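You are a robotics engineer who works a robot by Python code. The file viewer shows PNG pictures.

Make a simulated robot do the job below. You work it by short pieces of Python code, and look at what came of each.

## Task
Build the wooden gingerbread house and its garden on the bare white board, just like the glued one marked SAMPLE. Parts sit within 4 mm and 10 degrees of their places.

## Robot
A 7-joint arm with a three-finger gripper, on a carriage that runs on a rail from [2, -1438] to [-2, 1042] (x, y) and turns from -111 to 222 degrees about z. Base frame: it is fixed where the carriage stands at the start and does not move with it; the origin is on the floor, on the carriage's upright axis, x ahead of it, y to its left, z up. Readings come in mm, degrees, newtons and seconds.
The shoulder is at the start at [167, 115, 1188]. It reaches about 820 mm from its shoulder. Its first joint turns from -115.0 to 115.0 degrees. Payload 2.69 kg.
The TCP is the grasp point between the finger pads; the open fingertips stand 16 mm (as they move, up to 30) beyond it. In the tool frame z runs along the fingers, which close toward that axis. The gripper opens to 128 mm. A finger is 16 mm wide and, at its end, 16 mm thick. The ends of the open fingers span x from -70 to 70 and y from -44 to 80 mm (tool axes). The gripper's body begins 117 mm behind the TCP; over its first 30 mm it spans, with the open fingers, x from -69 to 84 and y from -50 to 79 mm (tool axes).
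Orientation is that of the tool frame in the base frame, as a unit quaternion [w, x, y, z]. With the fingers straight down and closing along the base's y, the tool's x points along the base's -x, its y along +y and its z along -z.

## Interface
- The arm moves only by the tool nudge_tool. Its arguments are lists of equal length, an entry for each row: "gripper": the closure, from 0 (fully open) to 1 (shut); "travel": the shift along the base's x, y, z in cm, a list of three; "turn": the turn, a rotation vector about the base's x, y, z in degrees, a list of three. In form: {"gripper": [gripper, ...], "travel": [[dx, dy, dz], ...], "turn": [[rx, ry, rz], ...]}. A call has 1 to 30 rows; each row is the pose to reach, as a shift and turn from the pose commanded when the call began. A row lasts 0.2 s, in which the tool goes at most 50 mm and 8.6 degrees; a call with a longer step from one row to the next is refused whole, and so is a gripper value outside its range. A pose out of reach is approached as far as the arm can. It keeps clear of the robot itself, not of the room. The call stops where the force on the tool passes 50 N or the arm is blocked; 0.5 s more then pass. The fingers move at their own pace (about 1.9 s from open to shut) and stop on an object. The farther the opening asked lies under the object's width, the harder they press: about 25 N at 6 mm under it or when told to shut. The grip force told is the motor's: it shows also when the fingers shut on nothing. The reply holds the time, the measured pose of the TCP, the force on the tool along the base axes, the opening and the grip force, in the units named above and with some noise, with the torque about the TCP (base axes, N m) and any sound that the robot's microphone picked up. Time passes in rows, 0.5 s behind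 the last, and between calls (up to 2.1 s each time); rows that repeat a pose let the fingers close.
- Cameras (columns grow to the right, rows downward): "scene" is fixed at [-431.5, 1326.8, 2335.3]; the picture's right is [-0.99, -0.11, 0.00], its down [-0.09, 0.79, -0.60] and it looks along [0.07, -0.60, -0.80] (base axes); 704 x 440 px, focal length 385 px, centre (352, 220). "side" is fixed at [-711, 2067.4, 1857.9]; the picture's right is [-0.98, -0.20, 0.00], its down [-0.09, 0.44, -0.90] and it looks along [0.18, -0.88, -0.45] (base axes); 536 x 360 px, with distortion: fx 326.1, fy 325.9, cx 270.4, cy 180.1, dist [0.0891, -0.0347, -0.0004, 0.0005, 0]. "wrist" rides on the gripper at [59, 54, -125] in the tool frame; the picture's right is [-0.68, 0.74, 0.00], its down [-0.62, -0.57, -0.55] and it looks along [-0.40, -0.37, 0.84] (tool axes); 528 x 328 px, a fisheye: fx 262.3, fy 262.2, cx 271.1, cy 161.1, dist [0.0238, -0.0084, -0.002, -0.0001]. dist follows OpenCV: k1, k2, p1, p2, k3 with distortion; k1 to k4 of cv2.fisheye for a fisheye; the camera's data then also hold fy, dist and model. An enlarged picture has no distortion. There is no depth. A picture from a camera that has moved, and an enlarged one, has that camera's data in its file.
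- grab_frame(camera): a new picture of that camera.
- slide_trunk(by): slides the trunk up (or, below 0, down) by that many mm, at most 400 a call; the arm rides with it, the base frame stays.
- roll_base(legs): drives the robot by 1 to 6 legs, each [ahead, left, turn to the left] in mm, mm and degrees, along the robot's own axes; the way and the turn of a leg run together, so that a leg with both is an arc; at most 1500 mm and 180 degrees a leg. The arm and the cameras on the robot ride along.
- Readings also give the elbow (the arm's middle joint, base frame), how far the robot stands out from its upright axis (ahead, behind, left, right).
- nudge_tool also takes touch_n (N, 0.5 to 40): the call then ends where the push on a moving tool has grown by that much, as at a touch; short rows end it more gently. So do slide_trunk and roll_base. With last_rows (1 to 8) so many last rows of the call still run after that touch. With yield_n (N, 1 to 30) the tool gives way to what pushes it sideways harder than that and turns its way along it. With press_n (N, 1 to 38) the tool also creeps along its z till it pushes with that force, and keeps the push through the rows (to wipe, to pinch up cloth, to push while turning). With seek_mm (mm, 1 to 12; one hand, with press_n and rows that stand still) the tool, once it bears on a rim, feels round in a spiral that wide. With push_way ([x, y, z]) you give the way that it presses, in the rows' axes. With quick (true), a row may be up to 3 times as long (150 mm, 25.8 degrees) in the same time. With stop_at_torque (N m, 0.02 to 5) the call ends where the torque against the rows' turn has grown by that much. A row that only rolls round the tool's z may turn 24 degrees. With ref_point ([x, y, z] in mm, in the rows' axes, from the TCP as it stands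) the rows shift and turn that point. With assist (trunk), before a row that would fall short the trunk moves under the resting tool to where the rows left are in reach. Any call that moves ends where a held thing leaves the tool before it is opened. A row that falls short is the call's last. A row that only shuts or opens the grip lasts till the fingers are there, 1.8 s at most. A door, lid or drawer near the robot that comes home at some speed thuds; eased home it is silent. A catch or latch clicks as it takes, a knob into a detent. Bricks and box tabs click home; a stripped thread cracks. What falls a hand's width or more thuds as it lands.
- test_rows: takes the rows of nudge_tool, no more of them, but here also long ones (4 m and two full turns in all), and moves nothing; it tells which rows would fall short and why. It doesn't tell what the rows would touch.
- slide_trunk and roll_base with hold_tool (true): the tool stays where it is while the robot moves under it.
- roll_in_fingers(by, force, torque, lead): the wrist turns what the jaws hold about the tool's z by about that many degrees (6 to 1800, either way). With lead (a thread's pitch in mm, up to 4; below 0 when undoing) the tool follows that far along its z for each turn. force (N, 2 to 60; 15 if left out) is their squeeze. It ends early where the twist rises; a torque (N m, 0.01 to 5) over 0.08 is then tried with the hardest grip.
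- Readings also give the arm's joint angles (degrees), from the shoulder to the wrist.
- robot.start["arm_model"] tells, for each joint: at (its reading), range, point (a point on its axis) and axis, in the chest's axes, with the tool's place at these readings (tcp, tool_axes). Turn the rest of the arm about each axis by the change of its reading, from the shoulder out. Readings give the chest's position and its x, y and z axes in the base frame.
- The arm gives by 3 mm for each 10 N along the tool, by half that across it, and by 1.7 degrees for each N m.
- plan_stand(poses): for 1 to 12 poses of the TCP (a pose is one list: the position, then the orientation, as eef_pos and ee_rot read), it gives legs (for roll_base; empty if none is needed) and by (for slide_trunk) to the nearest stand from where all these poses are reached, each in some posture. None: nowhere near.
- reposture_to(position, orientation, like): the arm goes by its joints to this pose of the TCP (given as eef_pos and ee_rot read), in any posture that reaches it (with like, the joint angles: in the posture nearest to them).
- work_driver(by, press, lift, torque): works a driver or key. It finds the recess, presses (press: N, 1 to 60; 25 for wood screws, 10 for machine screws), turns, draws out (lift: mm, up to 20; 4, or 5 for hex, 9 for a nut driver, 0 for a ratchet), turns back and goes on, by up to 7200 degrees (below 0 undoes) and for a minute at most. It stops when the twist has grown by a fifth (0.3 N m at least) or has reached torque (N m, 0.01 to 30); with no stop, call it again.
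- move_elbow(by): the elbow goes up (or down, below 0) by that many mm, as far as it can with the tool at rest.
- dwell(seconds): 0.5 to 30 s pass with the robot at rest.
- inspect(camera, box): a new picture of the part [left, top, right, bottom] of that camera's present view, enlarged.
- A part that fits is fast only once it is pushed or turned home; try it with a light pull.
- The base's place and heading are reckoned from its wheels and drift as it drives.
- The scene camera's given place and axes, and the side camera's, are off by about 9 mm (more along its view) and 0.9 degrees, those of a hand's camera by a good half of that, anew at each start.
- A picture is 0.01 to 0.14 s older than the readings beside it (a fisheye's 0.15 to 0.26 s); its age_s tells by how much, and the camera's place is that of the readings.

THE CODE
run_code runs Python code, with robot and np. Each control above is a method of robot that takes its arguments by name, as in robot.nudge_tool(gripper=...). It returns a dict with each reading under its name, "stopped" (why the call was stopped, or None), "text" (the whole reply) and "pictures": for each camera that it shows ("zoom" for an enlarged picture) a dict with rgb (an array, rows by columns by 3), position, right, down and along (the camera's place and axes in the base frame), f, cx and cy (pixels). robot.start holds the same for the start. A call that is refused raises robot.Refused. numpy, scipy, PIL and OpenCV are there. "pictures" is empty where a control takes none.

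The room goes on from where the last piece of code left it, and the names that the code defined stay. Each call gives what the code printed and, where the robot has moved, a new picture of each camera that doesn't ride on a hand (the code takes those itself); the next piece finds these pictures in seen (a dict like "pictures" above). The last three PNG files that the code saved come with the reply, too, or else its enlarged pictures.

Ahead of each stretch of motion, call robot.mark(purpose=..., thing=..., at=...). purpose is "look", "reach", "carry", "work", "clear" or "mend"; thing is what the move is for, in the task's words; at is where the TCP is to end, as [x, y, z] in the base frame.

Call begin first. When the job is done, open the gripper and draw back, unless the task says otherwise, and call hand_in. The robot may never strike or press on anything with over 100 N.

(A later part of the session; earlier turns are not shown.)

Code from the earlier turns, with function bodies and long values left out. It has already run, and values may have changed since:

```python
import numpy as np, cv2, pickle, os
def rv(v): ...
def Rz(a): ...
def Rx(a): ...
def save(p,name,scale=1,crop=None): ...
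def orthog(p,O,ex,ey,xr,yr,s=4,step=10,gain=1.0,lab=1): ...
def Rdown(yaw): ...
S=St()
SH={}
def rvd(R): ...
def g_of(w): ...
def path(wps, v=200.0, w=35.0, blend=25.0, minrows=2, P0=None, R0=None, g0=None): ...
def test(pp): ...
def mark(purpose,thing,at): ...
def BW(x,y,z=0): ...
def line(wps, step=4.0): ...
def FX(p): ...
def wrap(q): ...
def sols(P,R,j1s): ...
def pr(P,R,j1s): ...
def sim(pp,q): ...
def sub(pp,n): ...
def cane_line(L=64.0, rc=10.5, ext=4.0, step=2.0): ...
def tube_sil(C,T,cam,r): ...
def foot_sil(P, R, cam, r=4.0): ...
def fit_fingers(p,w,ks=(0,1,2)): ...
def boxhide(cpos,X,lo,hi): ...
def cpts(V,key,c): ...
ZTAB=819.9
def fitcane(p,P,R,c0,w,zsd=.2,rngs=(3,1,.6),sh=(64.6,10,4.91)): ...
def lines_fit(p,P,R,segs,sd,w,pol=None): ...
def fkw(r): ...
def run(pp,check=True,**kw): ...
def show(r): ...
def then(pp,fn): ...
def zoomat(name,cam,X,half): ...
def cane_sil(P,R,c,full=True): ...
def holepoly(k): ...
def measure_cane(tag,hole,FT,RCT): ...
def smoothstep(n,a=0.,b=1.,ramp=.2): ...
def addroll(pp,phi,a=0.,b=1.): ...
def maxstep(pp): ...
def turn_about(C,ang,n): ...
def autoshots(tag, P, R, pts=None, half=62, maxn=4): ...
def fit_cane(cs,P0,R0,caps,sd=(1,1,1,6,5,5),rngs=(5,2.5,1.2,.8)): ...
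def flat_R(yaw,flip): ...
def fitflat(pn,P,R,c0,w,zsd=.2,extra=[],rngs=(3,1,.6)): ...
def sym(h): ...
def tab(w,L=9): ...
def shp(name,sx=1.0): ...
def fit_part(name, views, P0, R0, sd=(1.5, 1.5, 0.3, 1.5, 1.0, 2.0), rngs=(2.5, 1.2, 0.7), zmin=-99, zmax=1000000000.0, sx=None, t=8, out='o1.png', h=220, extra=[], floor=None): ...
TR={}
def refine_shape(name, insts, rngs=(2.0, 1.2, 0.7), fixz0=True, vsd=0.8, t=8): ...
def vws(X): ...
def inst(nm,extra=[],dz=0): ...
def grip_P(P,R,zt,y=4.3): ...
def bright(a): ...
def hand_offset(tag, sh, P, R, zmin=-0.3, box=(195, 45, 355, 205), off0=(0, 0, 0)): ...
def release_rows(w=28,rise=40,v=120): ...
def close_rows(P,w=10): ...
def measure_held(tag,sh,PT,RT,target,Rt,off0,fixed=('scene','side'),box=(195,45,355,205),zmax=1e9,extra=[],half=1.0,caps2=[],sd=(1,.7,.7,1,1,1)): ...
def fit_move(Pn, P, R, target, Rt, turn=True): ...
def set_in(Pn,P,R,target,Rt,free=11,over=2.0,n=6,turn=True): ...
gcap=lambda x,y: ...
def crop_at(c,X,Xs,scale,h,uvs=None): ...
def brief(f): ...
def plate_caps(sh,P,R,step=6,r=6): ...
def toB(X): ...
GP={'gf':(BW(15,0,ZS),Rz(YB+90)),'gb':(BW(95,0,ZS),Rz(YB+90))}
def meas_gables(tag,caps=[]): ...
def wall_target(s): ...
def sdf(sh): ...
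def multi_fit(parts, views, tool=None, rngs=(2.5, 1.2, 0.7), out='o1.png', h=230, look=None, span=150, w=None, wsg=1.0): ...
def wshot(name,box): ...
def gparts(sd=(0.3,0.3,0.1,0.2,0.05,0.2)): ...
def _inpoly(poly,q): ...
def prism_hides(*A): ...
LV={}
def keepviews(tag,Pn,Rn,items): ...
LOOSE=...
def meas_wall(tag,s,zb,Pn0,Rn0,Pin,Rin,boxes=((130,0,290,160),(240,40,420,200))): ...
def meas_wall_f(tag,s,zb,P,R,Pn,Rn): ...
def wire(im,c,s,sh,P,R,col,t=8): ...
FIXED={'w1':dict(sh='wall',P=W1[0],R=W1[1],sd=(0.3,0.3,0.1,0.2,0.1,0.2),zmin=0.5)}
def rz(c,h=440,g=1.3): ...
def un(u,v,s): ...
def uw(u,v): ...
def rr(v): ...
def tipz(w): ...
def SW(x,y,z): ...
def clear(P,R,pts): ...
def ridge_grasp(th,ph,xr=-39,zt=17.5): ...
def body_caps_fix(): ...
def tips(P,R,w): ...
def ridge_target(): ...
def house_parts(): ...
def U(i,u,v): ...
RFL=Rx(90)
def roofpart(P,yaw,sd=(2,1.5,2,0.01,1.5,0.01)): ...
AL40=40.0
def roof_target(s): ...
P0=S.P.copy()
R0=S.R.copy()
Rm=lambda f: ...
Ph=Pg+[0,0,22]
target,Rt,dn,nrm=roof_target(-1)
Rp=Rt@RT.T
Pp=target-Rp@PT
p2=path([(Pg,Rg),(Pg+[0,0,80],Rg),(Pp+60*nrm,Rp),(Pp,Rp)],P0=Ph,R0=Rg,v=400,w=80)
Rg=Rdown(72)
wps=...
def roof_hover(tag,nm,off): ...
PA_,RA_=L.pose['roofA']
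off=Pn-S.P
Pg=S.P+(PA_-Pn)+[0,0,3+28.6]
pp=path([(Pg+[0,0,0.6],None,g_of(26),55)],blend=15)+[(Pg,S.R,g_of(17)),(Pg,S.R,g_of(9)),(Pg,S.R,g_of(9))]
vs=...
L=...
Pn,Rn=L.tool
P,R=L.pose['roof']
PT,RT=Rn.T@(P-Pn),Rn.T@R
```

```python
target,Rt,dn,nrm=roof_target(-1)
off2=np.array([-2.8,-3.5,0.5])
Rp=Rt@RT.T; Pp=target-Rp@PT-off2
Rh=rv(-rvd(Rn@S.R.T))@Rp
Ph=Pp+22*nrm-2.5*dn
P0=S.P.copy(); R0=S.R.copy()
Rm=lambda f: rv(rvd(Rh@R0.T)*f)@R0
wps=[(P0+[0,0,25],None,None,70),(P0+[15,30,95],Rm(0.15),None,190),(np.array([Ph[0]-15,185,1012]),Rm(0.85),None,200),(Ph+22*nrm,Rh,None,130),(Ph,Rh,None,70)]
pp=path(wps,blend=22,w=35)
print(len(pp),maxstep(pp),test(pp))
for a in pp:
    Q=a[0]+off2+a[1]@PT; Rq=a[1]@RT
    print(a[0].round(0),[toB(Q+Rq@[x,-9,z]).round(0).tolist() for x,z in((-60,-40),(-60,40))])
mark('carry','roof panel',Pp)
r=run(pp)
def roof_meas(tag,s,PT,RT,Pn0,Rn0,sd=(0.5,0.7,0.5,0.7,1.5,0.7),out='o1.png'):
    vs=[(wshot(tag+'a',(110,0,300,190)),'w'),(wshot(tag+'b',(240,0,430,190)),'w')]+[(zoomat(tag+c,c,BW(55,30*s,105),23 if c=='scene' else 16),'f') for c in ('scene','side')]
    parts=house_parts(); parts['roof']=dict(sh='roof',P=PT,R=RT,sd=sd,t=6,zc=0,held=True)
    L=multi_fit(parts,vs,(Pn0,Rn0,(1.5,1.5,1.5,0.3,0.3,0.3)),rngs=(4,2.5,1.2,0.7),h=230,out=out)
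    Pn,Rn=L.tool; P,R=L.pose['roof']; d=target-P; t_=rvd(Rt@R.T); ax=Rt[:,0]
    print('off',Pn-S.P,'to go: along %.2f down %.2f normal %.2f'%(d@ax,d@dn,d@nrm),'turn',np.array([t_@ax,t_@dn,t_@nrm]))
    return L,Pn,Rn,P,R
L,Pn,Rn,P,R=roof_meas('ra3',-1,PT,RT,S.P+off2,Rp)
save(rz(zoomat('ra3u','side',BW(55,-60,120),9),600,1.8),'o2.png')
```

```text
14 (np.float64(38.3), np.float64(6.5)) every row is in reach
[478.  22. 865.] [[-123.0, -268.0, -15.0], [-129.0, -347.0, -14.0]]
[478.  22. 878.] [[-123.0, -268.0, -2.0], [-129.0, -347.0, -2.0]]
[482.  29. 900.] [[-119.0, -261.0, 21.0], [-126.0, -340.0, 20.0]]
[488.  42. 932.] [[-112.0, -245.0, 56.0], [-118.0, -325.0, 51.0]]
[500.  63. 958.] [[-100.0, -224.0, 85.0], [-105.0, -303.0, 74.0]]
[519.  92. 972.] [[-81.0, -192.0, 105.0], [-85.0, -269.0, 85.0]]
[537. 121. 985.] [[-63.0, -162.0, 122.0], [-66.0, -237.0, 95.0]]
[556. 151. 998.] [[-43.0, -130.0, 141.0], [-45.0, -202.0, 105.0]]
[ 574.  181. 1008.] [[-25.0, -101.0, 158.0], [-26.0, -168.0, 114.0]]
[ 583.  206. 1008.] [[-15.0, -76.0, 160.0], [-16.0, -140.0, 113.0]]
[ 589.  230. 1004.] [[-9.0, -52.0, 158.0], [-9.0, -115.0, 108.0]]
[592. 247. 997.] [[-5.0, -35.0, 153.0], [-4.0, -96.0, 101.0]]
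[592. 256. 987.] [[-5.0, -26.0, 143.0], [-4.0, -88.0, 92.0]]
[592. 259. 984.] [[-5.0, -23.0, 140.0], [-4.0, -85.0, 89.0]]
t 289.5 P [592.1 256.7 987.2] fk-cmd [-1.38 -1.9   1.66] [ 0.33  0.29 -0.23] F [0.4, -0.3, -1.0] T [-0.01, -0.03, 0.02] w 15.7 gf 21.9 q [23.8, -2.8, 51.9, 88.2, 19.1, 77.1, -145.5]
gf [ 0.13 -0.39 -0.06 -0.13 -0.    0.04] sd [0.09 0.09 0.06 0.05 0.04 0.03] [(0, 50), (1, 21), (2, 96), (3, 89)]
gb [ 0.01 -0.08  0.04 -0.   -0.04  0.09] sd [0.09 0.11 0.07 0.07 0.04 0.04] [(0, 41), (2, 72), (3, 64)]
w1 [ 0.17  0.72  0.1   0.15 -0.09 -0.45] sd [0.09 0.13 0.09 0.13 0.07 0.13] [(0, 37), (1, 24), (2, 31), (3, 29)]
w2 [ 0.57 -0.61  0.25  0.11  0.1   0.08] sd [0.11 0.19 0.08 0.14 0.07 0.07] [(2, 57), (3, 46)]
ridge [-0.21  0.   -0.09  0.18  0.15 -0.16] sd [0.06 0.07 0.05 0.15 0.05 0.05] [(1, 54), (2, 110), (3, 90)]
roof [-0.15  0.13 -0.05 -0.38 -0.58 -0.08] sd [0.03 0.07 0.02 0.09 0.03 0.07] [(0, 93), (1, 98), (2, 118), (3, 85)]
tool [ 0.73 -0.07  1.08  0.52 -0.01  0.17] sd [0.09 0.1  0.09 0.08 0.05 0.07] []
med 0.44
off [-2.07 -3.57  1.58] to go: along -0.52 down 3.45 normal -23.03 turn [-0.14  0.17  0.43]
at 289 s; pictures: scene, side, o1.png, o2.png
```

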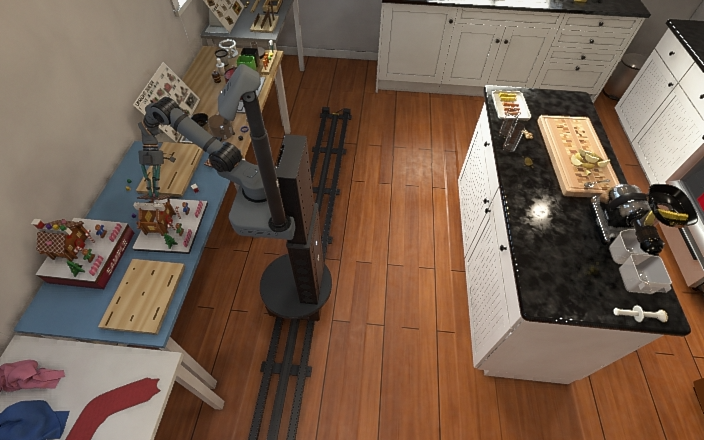

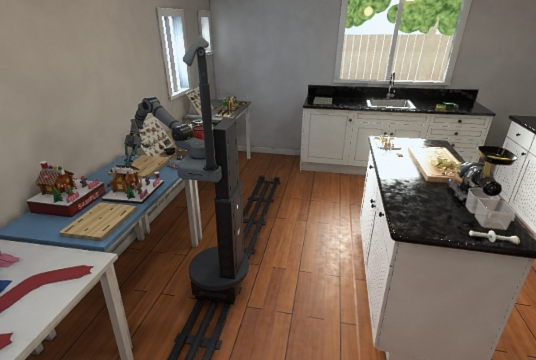

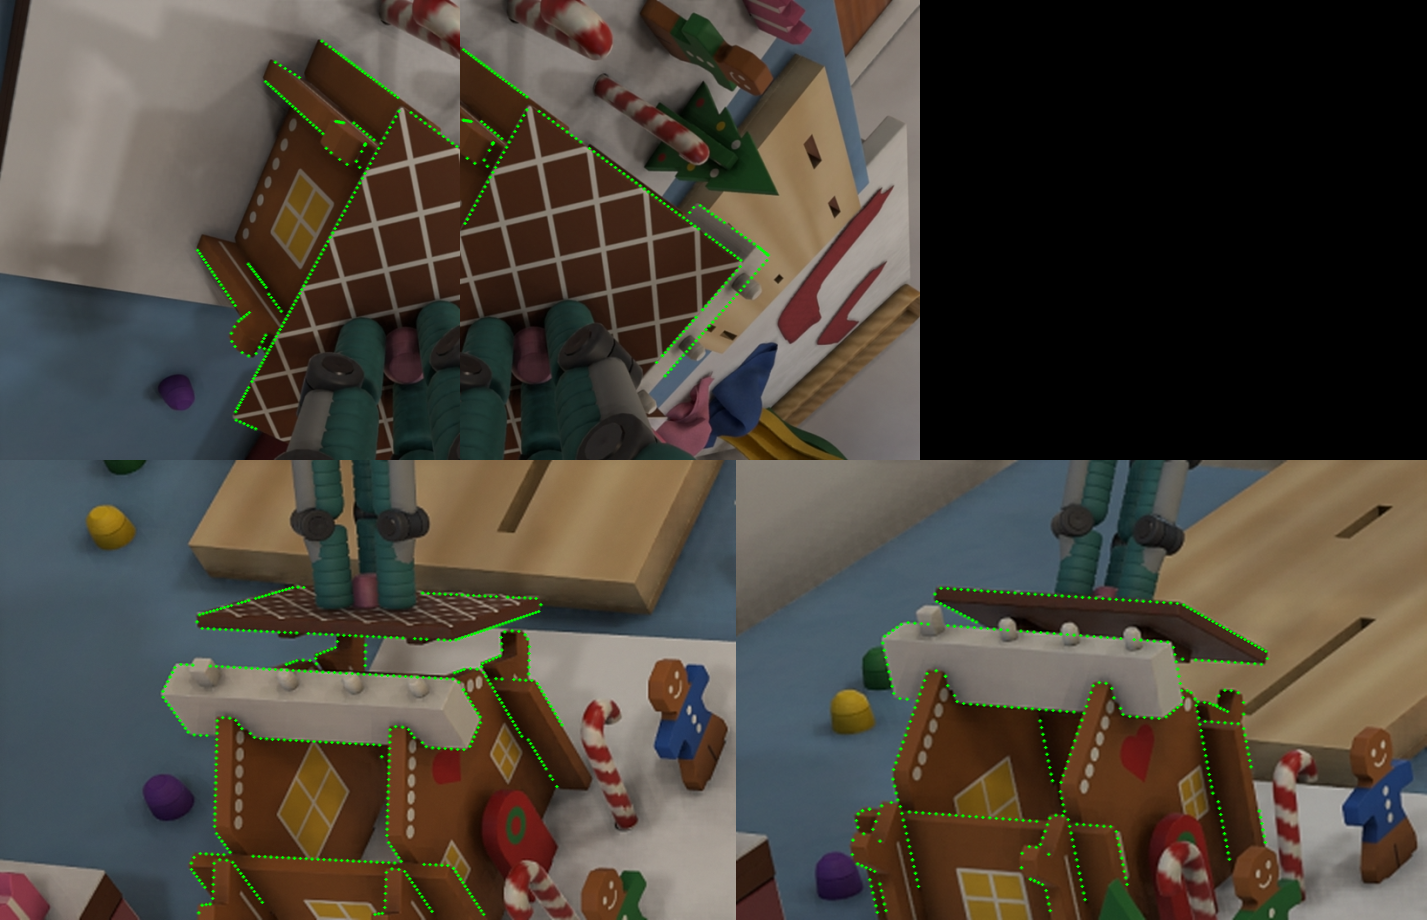

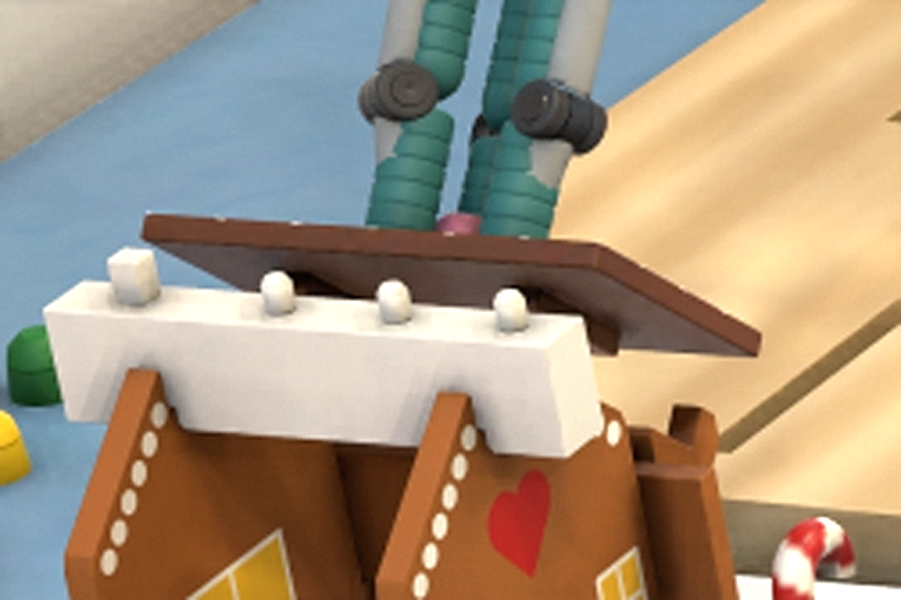

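```python
def lay_roof(Pn,P,R):
    Pe,Re=fit_move(Pn,P,R,target,Rt,True)
    pp=line([(Pe+17*nrm-2.2*dn,Re,3.0),(Pe+8*nrm-2.0*dn,None,3.0),(Pe+2.5*nrm-0.4*dn,None,2.0),(Pe-2*nrm-0.2*dn,None,2.0)])
    Pc0=S.P.copy(); Rc0=S.R.copy()
    r=run(pp,touch_n=4)
    return r,Pn+S.P-Pc0,S.R@Rc0.T@Rn
r,Pn1,Rn1=lay_roof(Pn,P,R)
PT,RT=Rn.T@(P-Pn),Rn.T@R
L,Pn,Rn,P,R=roof_meas('ra4',-1,PT,RT,Pn1,Rn1,sd=(0.3,0.3,0.3,0.5,0.7,0.5))
```

```text
cmd now [591.22 269.54 966.36] short of the end by [-0.12  2.77 -3.66]
t 292.6 P [589.9 268.5 967.7] fk-cmd [-0.79 -0.39 -0.16] [ 0.48  0.15 -0.04] F [0.6, -0.7, 0.2] T [-0.04, -0.02, -0.02] w 15.7 gf 21.6 q [22.7, -2.8, 53.8, 90.0, 22.5, 73.0, -147.0]
   >> stopped in row 13: the force on the tool changed by as much as was asked; the commanded pose now lies on the row's line, as far along as the tool got
gf [-0.15 -0.56 -0.22 -0.13 -0.04  0.09] sd [0.1  0.09 0.07 0.05 0.04 0.04] [(0, 52), (1, 17), (2, 71), (3, 69)]
gb [ 0.09 -0.03  0.07 -0.03 -0.04  0.12] sd [0.1  0.11 0.07 0.07 0.04 0.05] [(0, 43), (2, 52), (3, 64)]
w1 [-0.    0.66  0.03  0.15 -0.03 -0.25] sd [0.09 0.13 0.09 0.14 0.07 0.12] [(0, 33), (1, 24), (2, 30), (3, 29)]
w2 [ 0.56 -0.6   0.26  0.11  0.1   0.09] sd [0.11 0.19 0.08 0.14 0.07 0.07] [(2, 58), (3, 46)]
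ridge [-0.13 -0.14 -0.24  0.29  0.22 -0.17] sd [0.06 0.07 0.05 0.15 0.05 0.05] [(1, 53), (2, 111), (3, 89)]
roof [-0.96  0.94  0.63  0.08 -0.38  0.44] sd [0.02 0.07 0.03 0.1  0.05 0.08] [(0, 64), (1, 91), (2, 75), (3, 28)]
tool [ 0.43  2.68 -1.7  -0.1  -0.29  0.36] sd [0.08 0.1  0.09 0.08 0.05 0.07] []
med 0.42
off [-1.64 -0.89 -0.13] to go: along 0.41 down 0.67 normal -0.52 turn [ 0.02 -0.43 -0.09]
at 293 s; pictures: scene, side, o1.png
```

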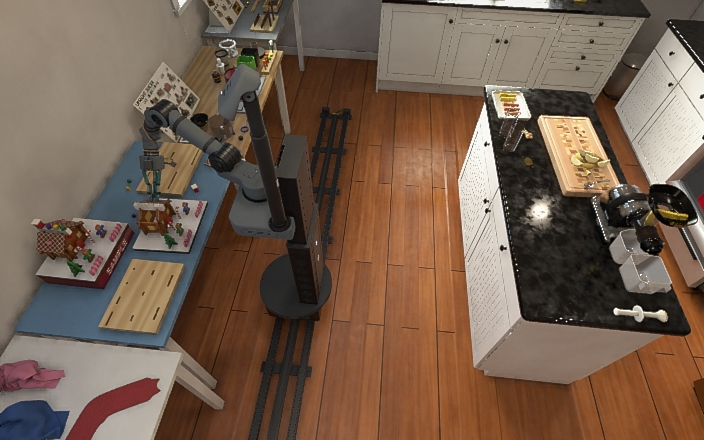

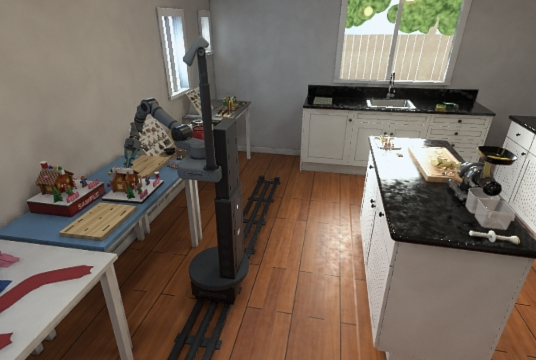

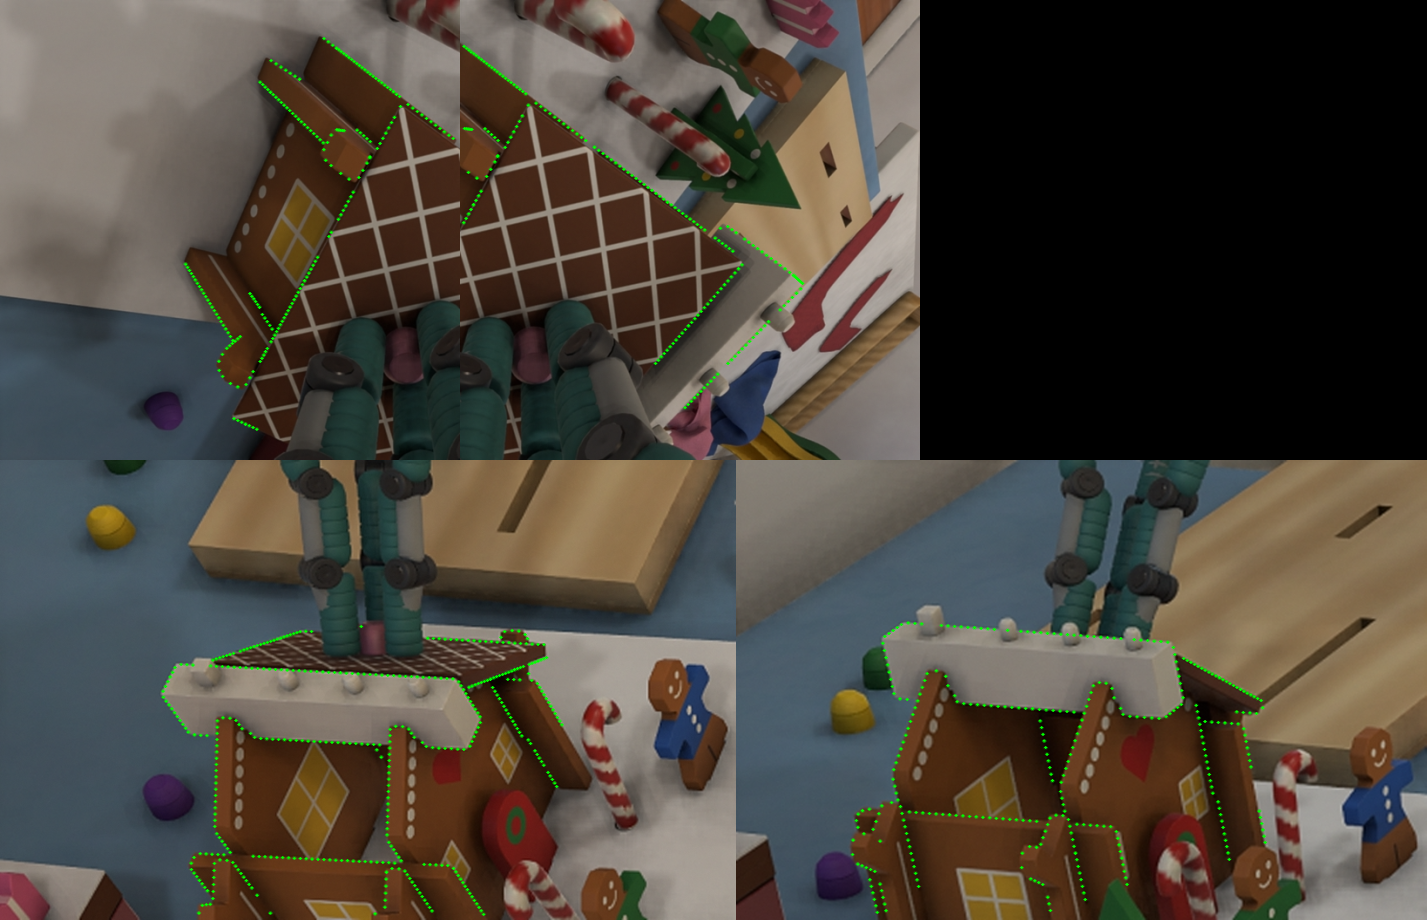

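```python
FIXED['roofA']=dict(sh='roof',P=P.copy(),R=R.copy(),sd=(0.7,0.5,1,0.5,0.5,0.5),t=6,zc=0)
off=np.array([-3.3,-3.0,0.3])
PB_,RB2=TR['roofB']
Rg=Rdown(25)
Pg=PB_+[0,0,3+28.6]-off; Ph=Pg+[0,0,22]
P0=S.P.copy(); R0=S.R.copy()
Rm=lambda f: rv(rvd(Rg@R0.T)*f)@R0
wps=[(P0+32*nrm,None,g_of(28),100),(np.array([530,110,970]),Rm(0.5),None,210),(np.array([456,-66,918]),Rm(0.97),g_of(34),210),(Ph+[0,4,12],Rg,None,150),(Ph,Rg,None,80)]
pp=[(P0,R0,g_of(28))]+path(wps,g0=g_of(28),blend=20,w=40)
print(len(pp),maxstep(pp),test(pp))
t2,Rt2,dn2,n2=roof_target(1)
Rp=Rt2@(Rg.T@RB2).T; Pp=t2+31.6*n2
print([q.round(0) for q in sols(Pp,Rp,[-60,-40,-20,0])][::2])
print(test(pp+path([(Pg,Rg),(Pg+[0,0,80],Rg),(np.array([570,300,1060]),rv(rvd(Rp@Rg.T)*0.5)@Rg),(Pp+60*n2,Rp),(Pp,Rp)],P0=Ph,R0=Rg,v=400,w=80)))
mark('clear','roof panel',P0+32*nrm)
r=run(pp[:3])
mark('reach','second roof panel',Pg)
r=run(pp[3:])
L=roof_hover('rb1','roofB',off)
```

```text
15 (np.float64(42.0), np.float64(7.6)) every row is in reach
[array([-60.,  40.,  61.,  71., -64.,  80., -25.]), array([-40.,  14.,  57.,  82., -62.,  78., -16.]), array([-20., -13.,  57.,  82., -60.,  81., -13.]), array([  0., -39.,  61.,  72., -59.,  91., -16.])]
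every row is in reach
t 294.0 P [590.2 251.  987.3] fk-cmd [-0.95 -0.28 -0.02] [ 0.55 -0.06 -0.17] F [0.2, 0.2, 0.3] T [0.0, 0.01, 0.02] w 27.9 gf 0.1 q [24.2, -2.6, 51.7, 88.6, 19.3, 76.7, -146.4]
t 297.0 P [444.6 -96.3 882.9] fk-cmd [-2.69  0.48 -1.22] [ 0.18 -0.17  0.06] F [-0.5, 0.8, -0.5] T [0.0, 0.0, 0.0] w 33.5 gf 0.0 q [32.7, 17.5, 53.0, 98.9, -7.8, 32.6, -83.9]
roofB [-0.04  0.2   0.74 -0.   -0.08 -0.  ] sd [0.13 0.11 0.1  0.01 0.07 0.01] [(0, 82), (1, 72), (2, 79), (3, 54)]
tool [-1.01  0.22 -1.33 -0.18 -0.46  0.39] sd [0.15 0.25 0.13 0.23 0.12 0.08] []
med 0.17
off [-4.31 -2.78 -1.03] [-0.18 -0.46  0.39] roof - tool [  0.75  -0.92 -52.07] in tool [ 0.02 -0.82 52.08]
at 297 s; pictures: scene, side, o1.png
```

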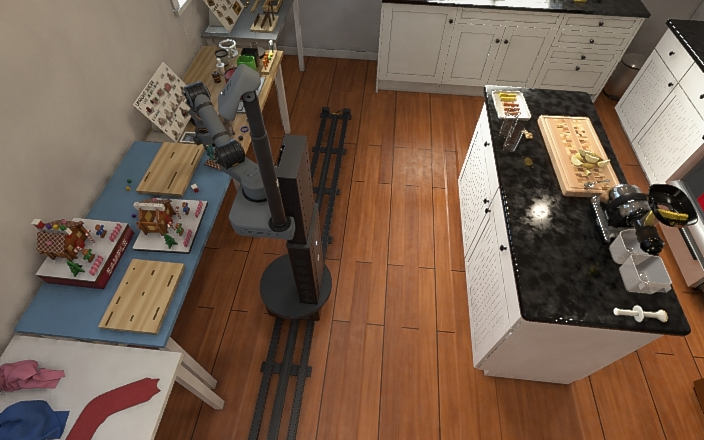

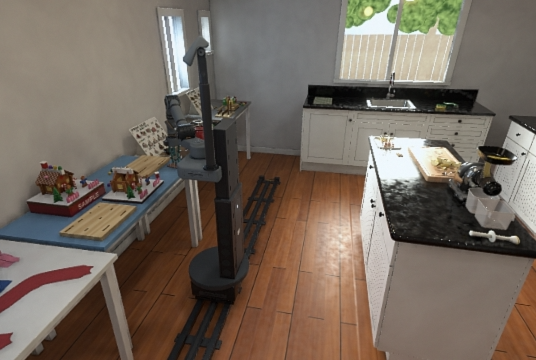

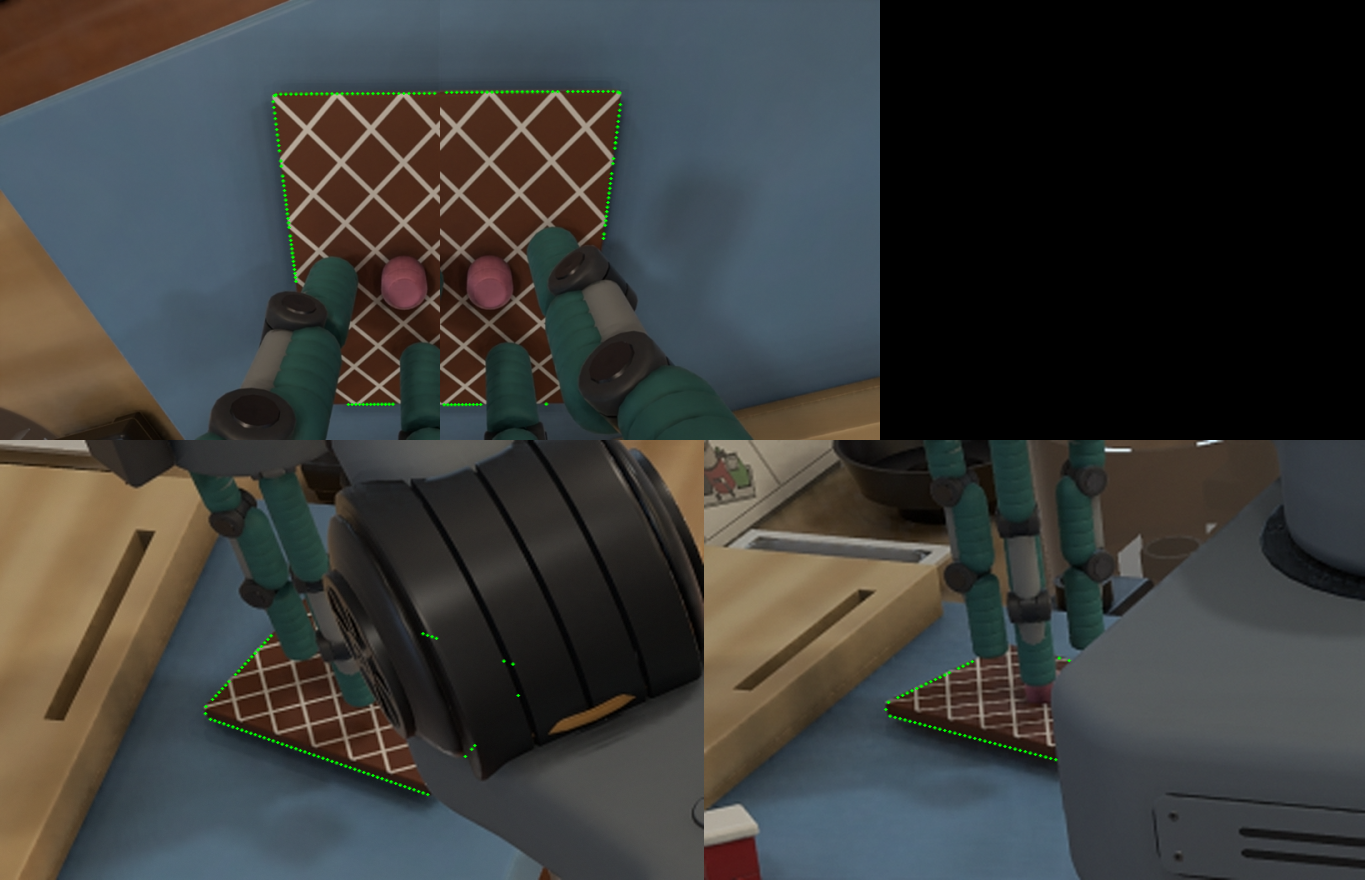

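```python
Pn,Rn=L.tool; PB_,RB2=L.pose['roofB']; off=Pn-S.P; dR=Rn@S.R.T
Pg=S.P+(PB_-Pn)+[0,0,3+28.9]
pp=path([(Pg+[0,0,0.6],None,g_of(26),55)],blend=15)+[(Pg,S.R,g_of(17)),(Pg,S.R,g_of(9)),(Pg,S.R,g_of(9))]
r=run(pp)
assert 13<r['width']<19
PT=np.array([0.2,0.5,31.9]); RT=Rn.T@RB2
target,Rt,dn,nrm=roof_target(1)
off2=np.array([-2.5,-3.5,0.5])
Rp=Rt@RT.T; Pp=target-Rp@PT-off2
Rh=Rz(-0.3)@Rp
Ph=Pp+22*nrm-2.5*dn
P0=S.P.copy(); R0=S.R.copy()
Rlev=Rz(19.9)@R0
Rm=lambda f: rv(rvd(Rh@Rlev.T)*f)@Rlev
wps=[(P0+[0,0,25],None,None,70),(P0+[18,45,100],Rz(5)@R0,None,200),(np.array([555,225,1060]),Rm(0.1),None,230),(np.array([580,350,1075]),Rm(0.55),None,220),(Ph+34*nrm+[0,0,6],Rh,None,150),(Ph,Rh,None,80)]
pp=path(wps,blend=22,w=35)
print(len(pp),maxstep(pp),test(pp))
for a in pp:
    Q=a[0]+off2+a[1]@PT; Rq=a[1]@RT
    print(a[0].round(0),[toB(Q+Rq@[x,y,z]).round(0).tolist() for x,y,z in((0,-3,-40),(0,-9,0),(0,-3,40))])
```

```text
t 299.0 P [445.6 -95.9 861.4] fk-cmd [-2.08  0.91 -1.19] [ 0.12 -0.16  0.07] F [0.4, 0.3, -0.2] T [-0.03, 0.0, 0.0] w 15.7 gf 24.6 q [32.6, 17.5, 56.4, 97.6, -7.2, 30.1, -83.1]
   >> mean force: [-0.25, 0.23, 0.06]
21 (np.float64(46.3), np.float64(6.2)) every row is in reach
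[447. -96. 867.] [[-87.0, -391.0, -6.0], [-101.0, -429.0, -12.0], [-114.0, -466.0, -6.0]]
[447. -95. 881.] [[-87.0, -390.0, 8.0], [-101.0, -428.0, 2.0], [-114.0, -466.0, 8.0]]
[452. -84. 906.] [[-83.0, -379.0, 33.0], [-96.0, -417.0, 27.0], [-109.0, -455.0, 33.0]]
[460. -65. 938.] [[-76.0, -360.0, 65.0], [-88.0, -398.0, 59.0], [-99.0, -437.0, 65.0]]
[470. -37. 966.] [[-67.0, -332.0, 92.0], [-77.0, -371.0, 86.0], [-86.0, -410.0, 93.0]]
[483.   4. 981.] [[-54.0, -292.0, 108.0], [-62.0, -331.0, 102.0], [-70.0, -370.0, 109.0]]
[497.  45. 996.] [[-40.0, -251.0, 122.0], [-47.0, -290.0, 117.0], [-54.0, -330.0, 124.0]]
[ 510.   87. 1011.] [[-27.0, -210.0, 137.0], [-32.0, -250.0, 132.0], [-37.0, -289.0, 139.0]]
[ 524.  129. 1026.] [[-13.0, -169.0, 151.0], [-17.0, -209.0, 147.0], [-20.0, -248.0, 155.0]]
[ 537.  171. 1041.] [[0.0, -128.0, 165.0], [-2.0, -168.0, 162.0], [-4.0, -208.0, 170.0]]
[ 550.  210. 1054.] [[13.0, -89.0, 178.0], [12.0, -129.0, 175.0], [12.0, -169.0, 184.0]]
[ 561.  253. 1063.] [[24.0, -50.0, 185.0], [24.0, -90.0, 184.0], [24.0, -129.0, 196.0]]
[ 569.  296. 1069.] [[34.0, -11.0, 186.0], [35.0, -52.0, 191.0], [35.0, -89.0, 206.0]]
[ 577.  338. 1072.] [[44.0, 25.0, 187.0], [44.0, -14.0, 196.0], [44.0, -50.0, 215.0]]
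[ 581.  369. 1063.] [[49.0, 51.0, 175.0], [49.0, 13.0, 187.0], [49.0, -21.0, 210.0]]
[ 582.  394. 1046.] [[51.0, 72.0, 157.0], [51.0, 35.0, 173.0], [51.0, 4.0, 198.0]]
[ 583.  419. 1030.] [[53.0, 93.0, 140.0], [53.0, 57.0, 158.0], [53.0, 28.0, 187.0]]
[ 584.  436. 1015.] [[54.0, 106.0, 124.0], [54.0, 71.0, 145.0], [54.0, 44.0, 175.0]]
[ 584.  430. 1001.] [[54.0, 100.0, 110.0], [54.0, 66.0, 132.0], [54.0, 39.0, 162.0]]
[585. 422. 989.] [[54.0, 92.0, 98.0], [54.0, 57.0, 119.0], [55.0, 30.0, 149.0]]
[585. 419. 984.] [[54.0, 88.0, 93.0], [54.0, 54.0, 114.0], [55.0, 27.0, 145.0]]
at 299 s; pictures: scene, side
```

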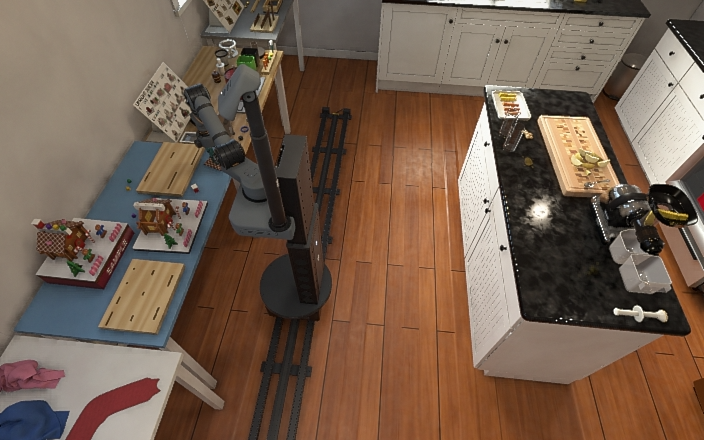

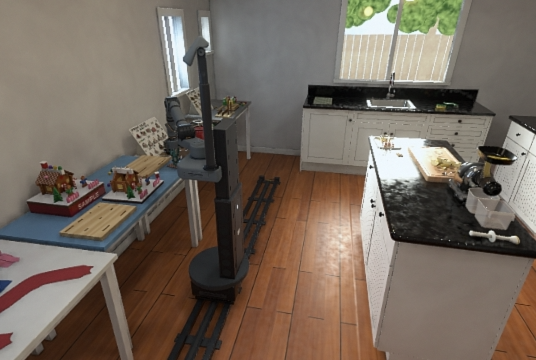

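```python
mark('carry','second roof panel',Pp)
r=run(pp)
L,Pn,Rn,P,R=roof_meas('rb3',1,PT,RT,S.P+off2,Rp)
print('roofA',toB(L.pose['roofA'][0]),toB(roof_target(-1)[0]))
```

```text
t 303.6 P [584.5 417.1 984.4] fk-cmd [ 0.15 -0.96 -1.46] [0.6  0.02 0.07] F [0.6, -0.3, -0.4] T [0.06, -0.02, 0.01] w 15.7 gf 24.9 q [-27.2, -4.5, 55.0, 80.8, -60.2, 83.1, -16.7]
gf [ 0.18 -0.18 -0.05 -0.   -0.    0.05] sd [0.1  0.1  0.09 0.07 0.04 0.04] [(1, 29), (2, 62), (3, 50)]
gb [-0.17 -0.1  -0.06  0.02  0.    0.03] sd [0.12 0.16 0.09 0.09 0.04 0.09] [(1, 13), (2, 40), (3, 34)]
w1 [-0.05  0.31  0.02  0.08 -0.07  0.08] sd [0.12 0.2  0.09 0.14 0.07 0.18] [(0, 18), (1, 12), (2, 30), (3, 29)]
w2 [ 0.54 -0.64  0.06 -0.03  0.    0.03] sd [0.09 0.14 0.09 0.13 0.06 0.08] [(1, 38), (2, 33), (3, 31)]
ridge [-0.13 -0.12 -0.2   0.2   0.16 -0.2 ] sd [0.06 0.09 0.07 0.17 0.05 0.06] [(0, 79), (2, 83), (3, 51)]
roofA [ 0.43 -0.66  0.83 -0.31  0.45 -0.51] sd [0.12 0.06 0.39 0.11 0.24 0.05] [(2, 87), (3, 29)]
roof [-0.12 -1.46  0.07  0.21 -0.06  0.32] sd [0.02 0.09 0.04 0.19 0.04 0.1 ] [(0, 71), (1, 72), (2, 103), (3, 93)]
tool [ 0.99  1.95 -0.75  0.39  0.22  0.26] sd [0.08 0.1  0.08 0.06 0.04 0.04] []
med 0.39
off [-1.51 -1.55 -0.25] to go: along -0.96 down 0.39 normal -21.19 turn [-0.6   0.33 -0.26]
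roofA [ 55.58 -47.27 102.45] [ 55.55 -47.23 102.67]
at 304 s; pictures: scene, side, o1.png
```

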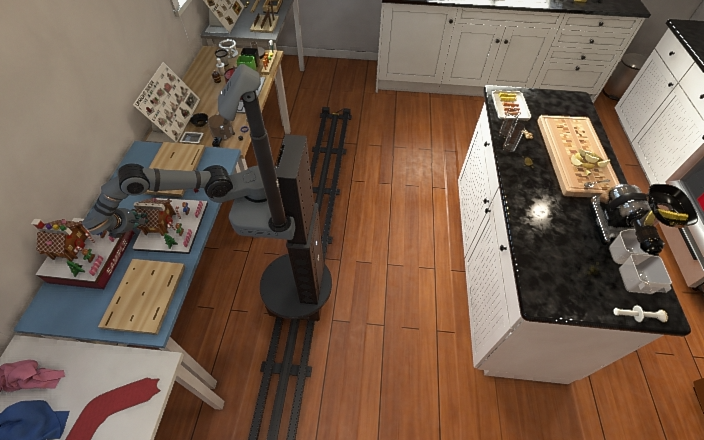

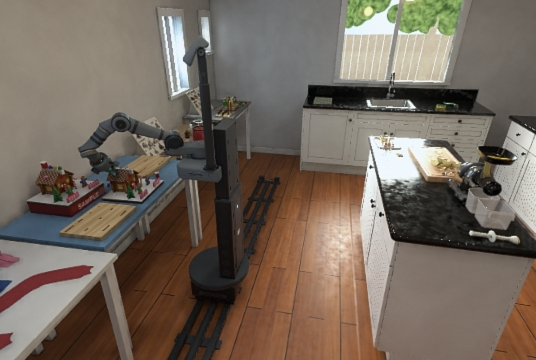

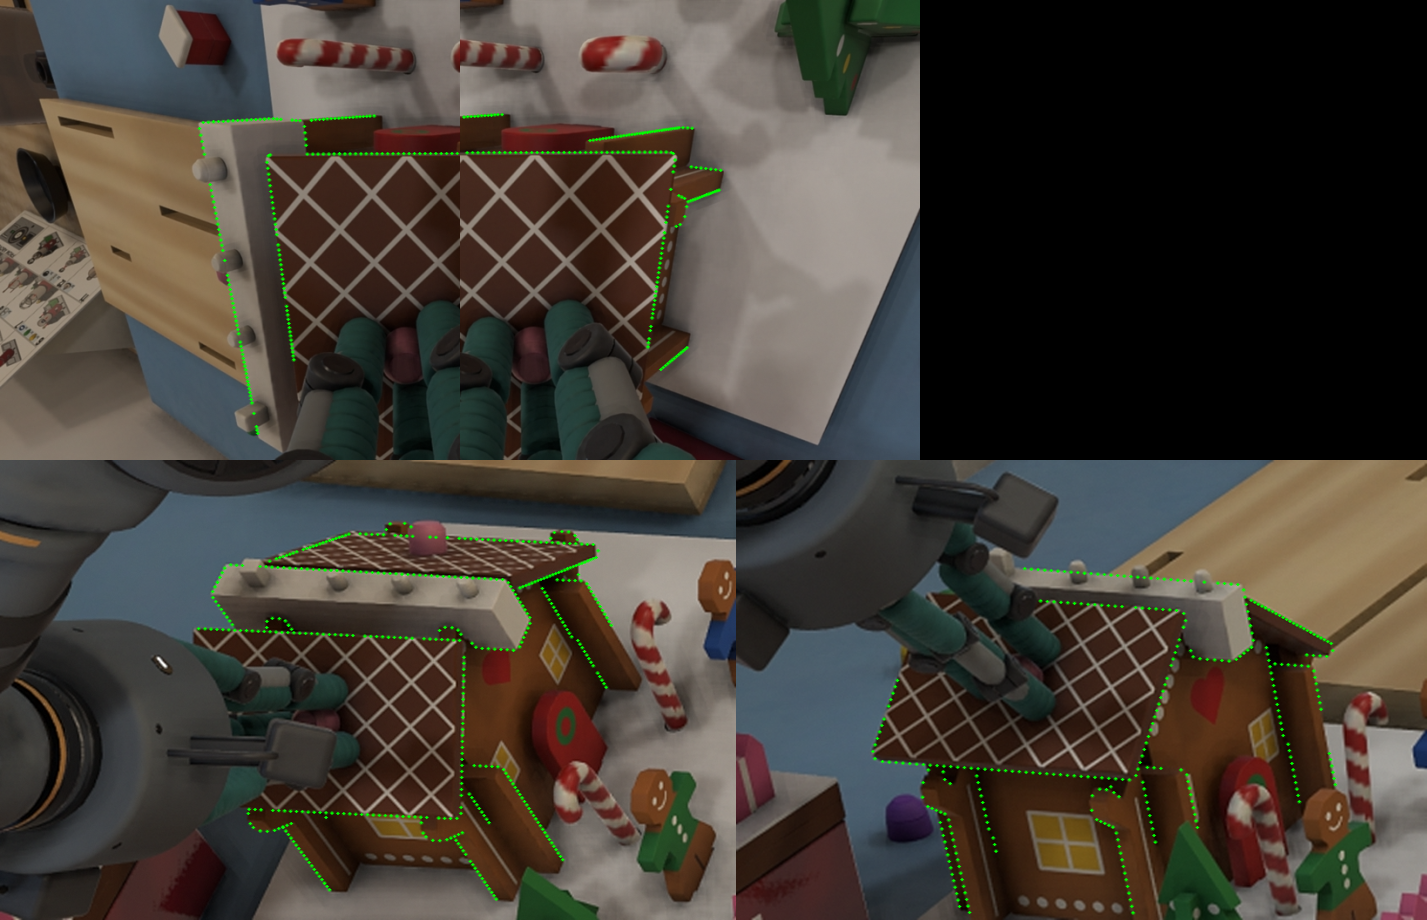

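```python
FIXED['roofA'].update(P=roof_target(-1)[0],R=roof_target(-1)[1])
r,Pn1,Rn1=lay_roof(Pn,P,R)
PT,RT=Rn.T@(P-Pn),Rn.T@R
L,Pn,Rn,P,R=roof_meas('rb4',1,PT,RT,Pn1,Rn1,sd=(0.3,0.3,0.3,0.5,0.7,0.5))
```

```text
cmd now [584.49 404.7  966.64] short of the end by [ 0.02 -0.55 -0.72]
t 306.8 P [584.6 404.4 967. ] fk-cmd [-0.08  0.19 -0.15] [ 0.24 -0.17  0.03] F [-0.6, 0.6, 0.6] T [0.03, -0.02, 0.04] w 15.7 gf 24.9 q [-26.5, -4.4, 56.9, 82.2, -60.9, 80.5, -13.5]
   >> stopped in row 12: the force on the tool changed by as much as was asked; the commanded pose now lies on the row's line, as far along as the tool got
gf [ 0.25 -0.11 -0.06 -0.01  0.02  0.03] sd [0.09 0.09 0.08 0.06 0.04 0.04] [(0, 3), (1, 35), (2, 52), (3, 45)]
gb [-0.13 -0.03 -0.06  0.06  0.01  0.  ] sd [0.12 0.17 0.09 0.11 0.04 0.09] [(1, 14), (2, 35), (3, 31)]
w1 [ 0.11  0.24  0.04  0.11 -0.1   0.02] sd [0.12 0.2  0.09 0.14 0.07 0.18] [(0, 21), (1, 13), (2, 30), (3, 29)]
w2 [ 0.48 -0.62  0.03 -0.01  0.08  0.04] sd [0.09 0.14 0.1  0.14 0.07 0.08] [(1, 31), (2, 28), (3, 26)]
ridge [-0.16 -0.15 -0.17  0.15  0.15 -0.18] sd [0.06 0.1  0.07 0.18 0.05 0.07] [(0, 80), (2, 77), (3, 45)]
roofA [-0.06 -0.89  2.18 -0.43  0.16 -0.86] sd [0.12 0.06 0.43 0.1  0.24 0.05] [(2, 76), (3, 27)]
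roof [-0.12  1.35 -0.13  0.02 -0.05  0.17] sd [0.02 0.08 0.03 0.19 0.04 0.1 ] [(0, 71), (1, 76), (2, 96), (3, 80)]
tool [ 0.09 -0.6   0.22 -0.27 -0.16 -0.14] sd [0.07 0.1  0.07 0.07 0.04 0.04] []
med 0.35
off [-1.42 -2.14 -0.03] to go: along 0.04 down 0.86 normal -0.05 turn [0.26 0.19 0.26]
at 307 s; pictures: scene, side, o1.png
```

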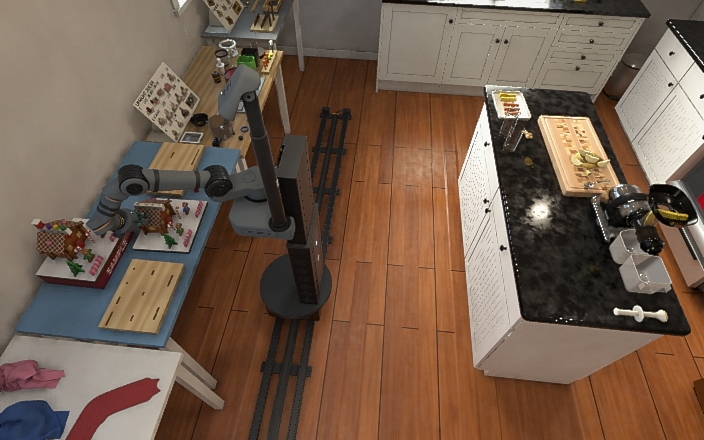

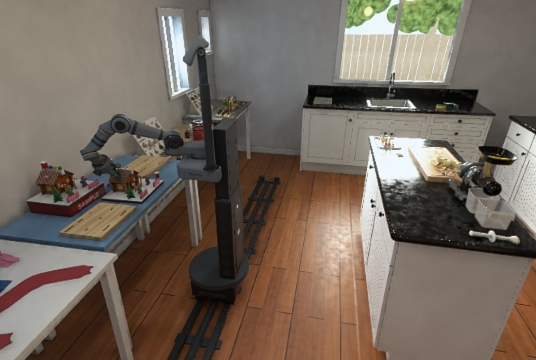

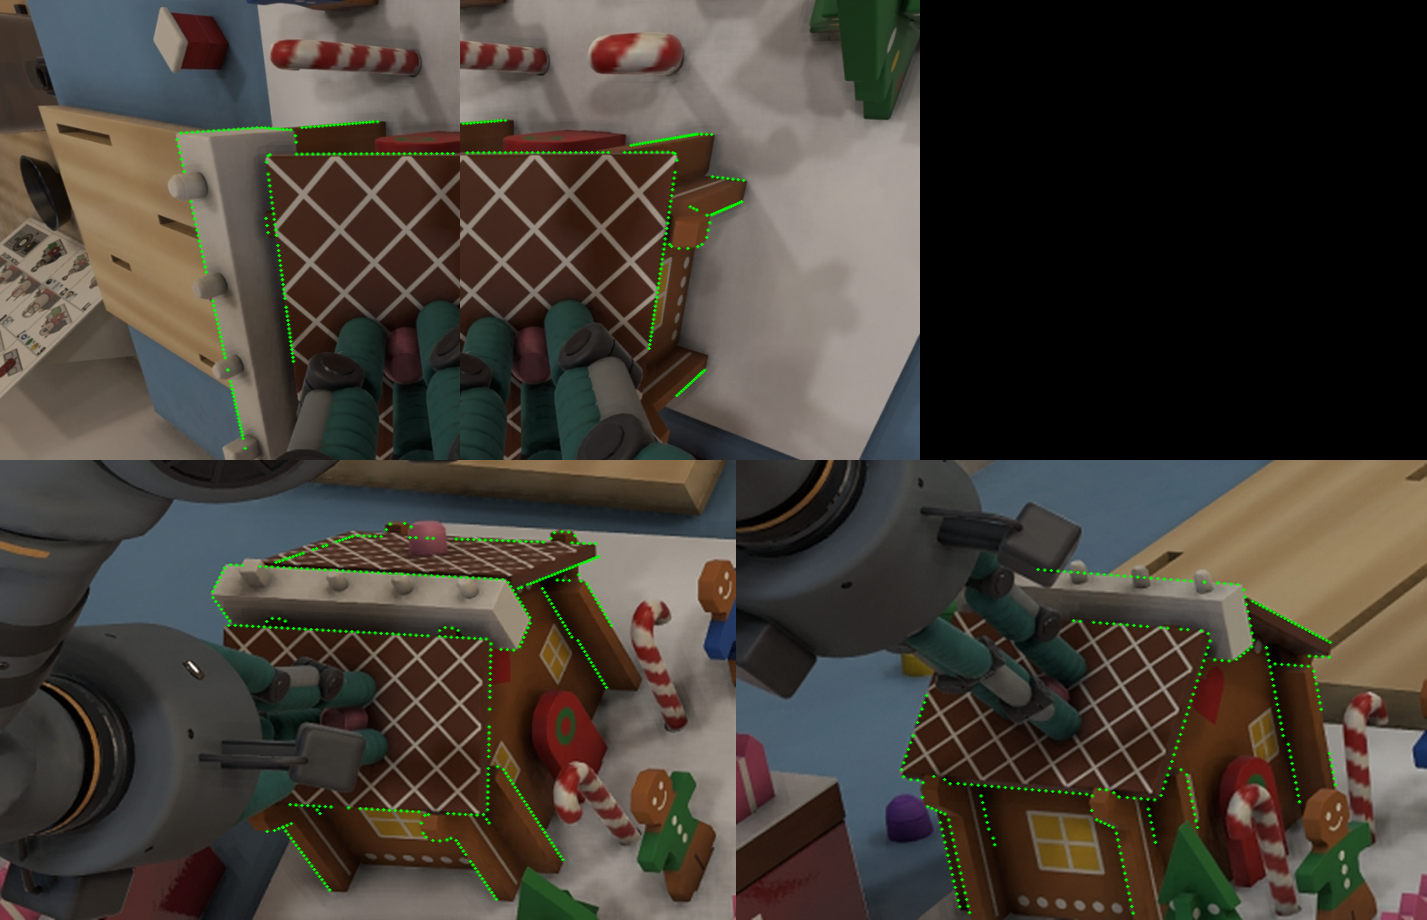

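```python
FIXED['roofB']=dict(sh='roof',P=roof_target(1)[0],R=roof_target(1)[1],sd=(0.7,0.5,1,0.5,0.5,0.5),t=6,zc=0)
ims=[]
cs_={'purple':[zoomat('gp1','side',(738.5,300.5,830),5),FX(SH['r5s'])],'yellow':[FX(SH['r8side']),FX(SH['r7scene'])],'green':[FX(SH['h1side']),FX(SH['r2s'])]}
for k in cs_:
    row=[]
    for c in cs_[k]+LV[k]:
        Pk=np.array(LOOSE[k][0],float); Pk[2]=ZTAB
        d=c['position']-Pk; el=np.degrees(np.arctan2(d[2],np.hypot(*d[:2]))); d[2]=0; d/=np.linalg.norm(d); ex=np.cross([0,0,1.],d)
        print(k,round(el,1),end='; ')
        row.append(orthog(c,Pk,ex,np.array([0,0,1.]),(-22,22),(-16,34),7,step=5,gain=1.5))
    ims.append(np.hstack(row))
save(np.vstack(ims),'o1.png')
```

```text
purple 24.5; purple 44.4; purple 57.2; purple 64.2; yellow 22.7; yellow 41.1; yellow 41.8; yellow 46.3; green 22.3; green 40.4; green 38.7; green 42.6;
at 307 s; pictures: o1.png
```

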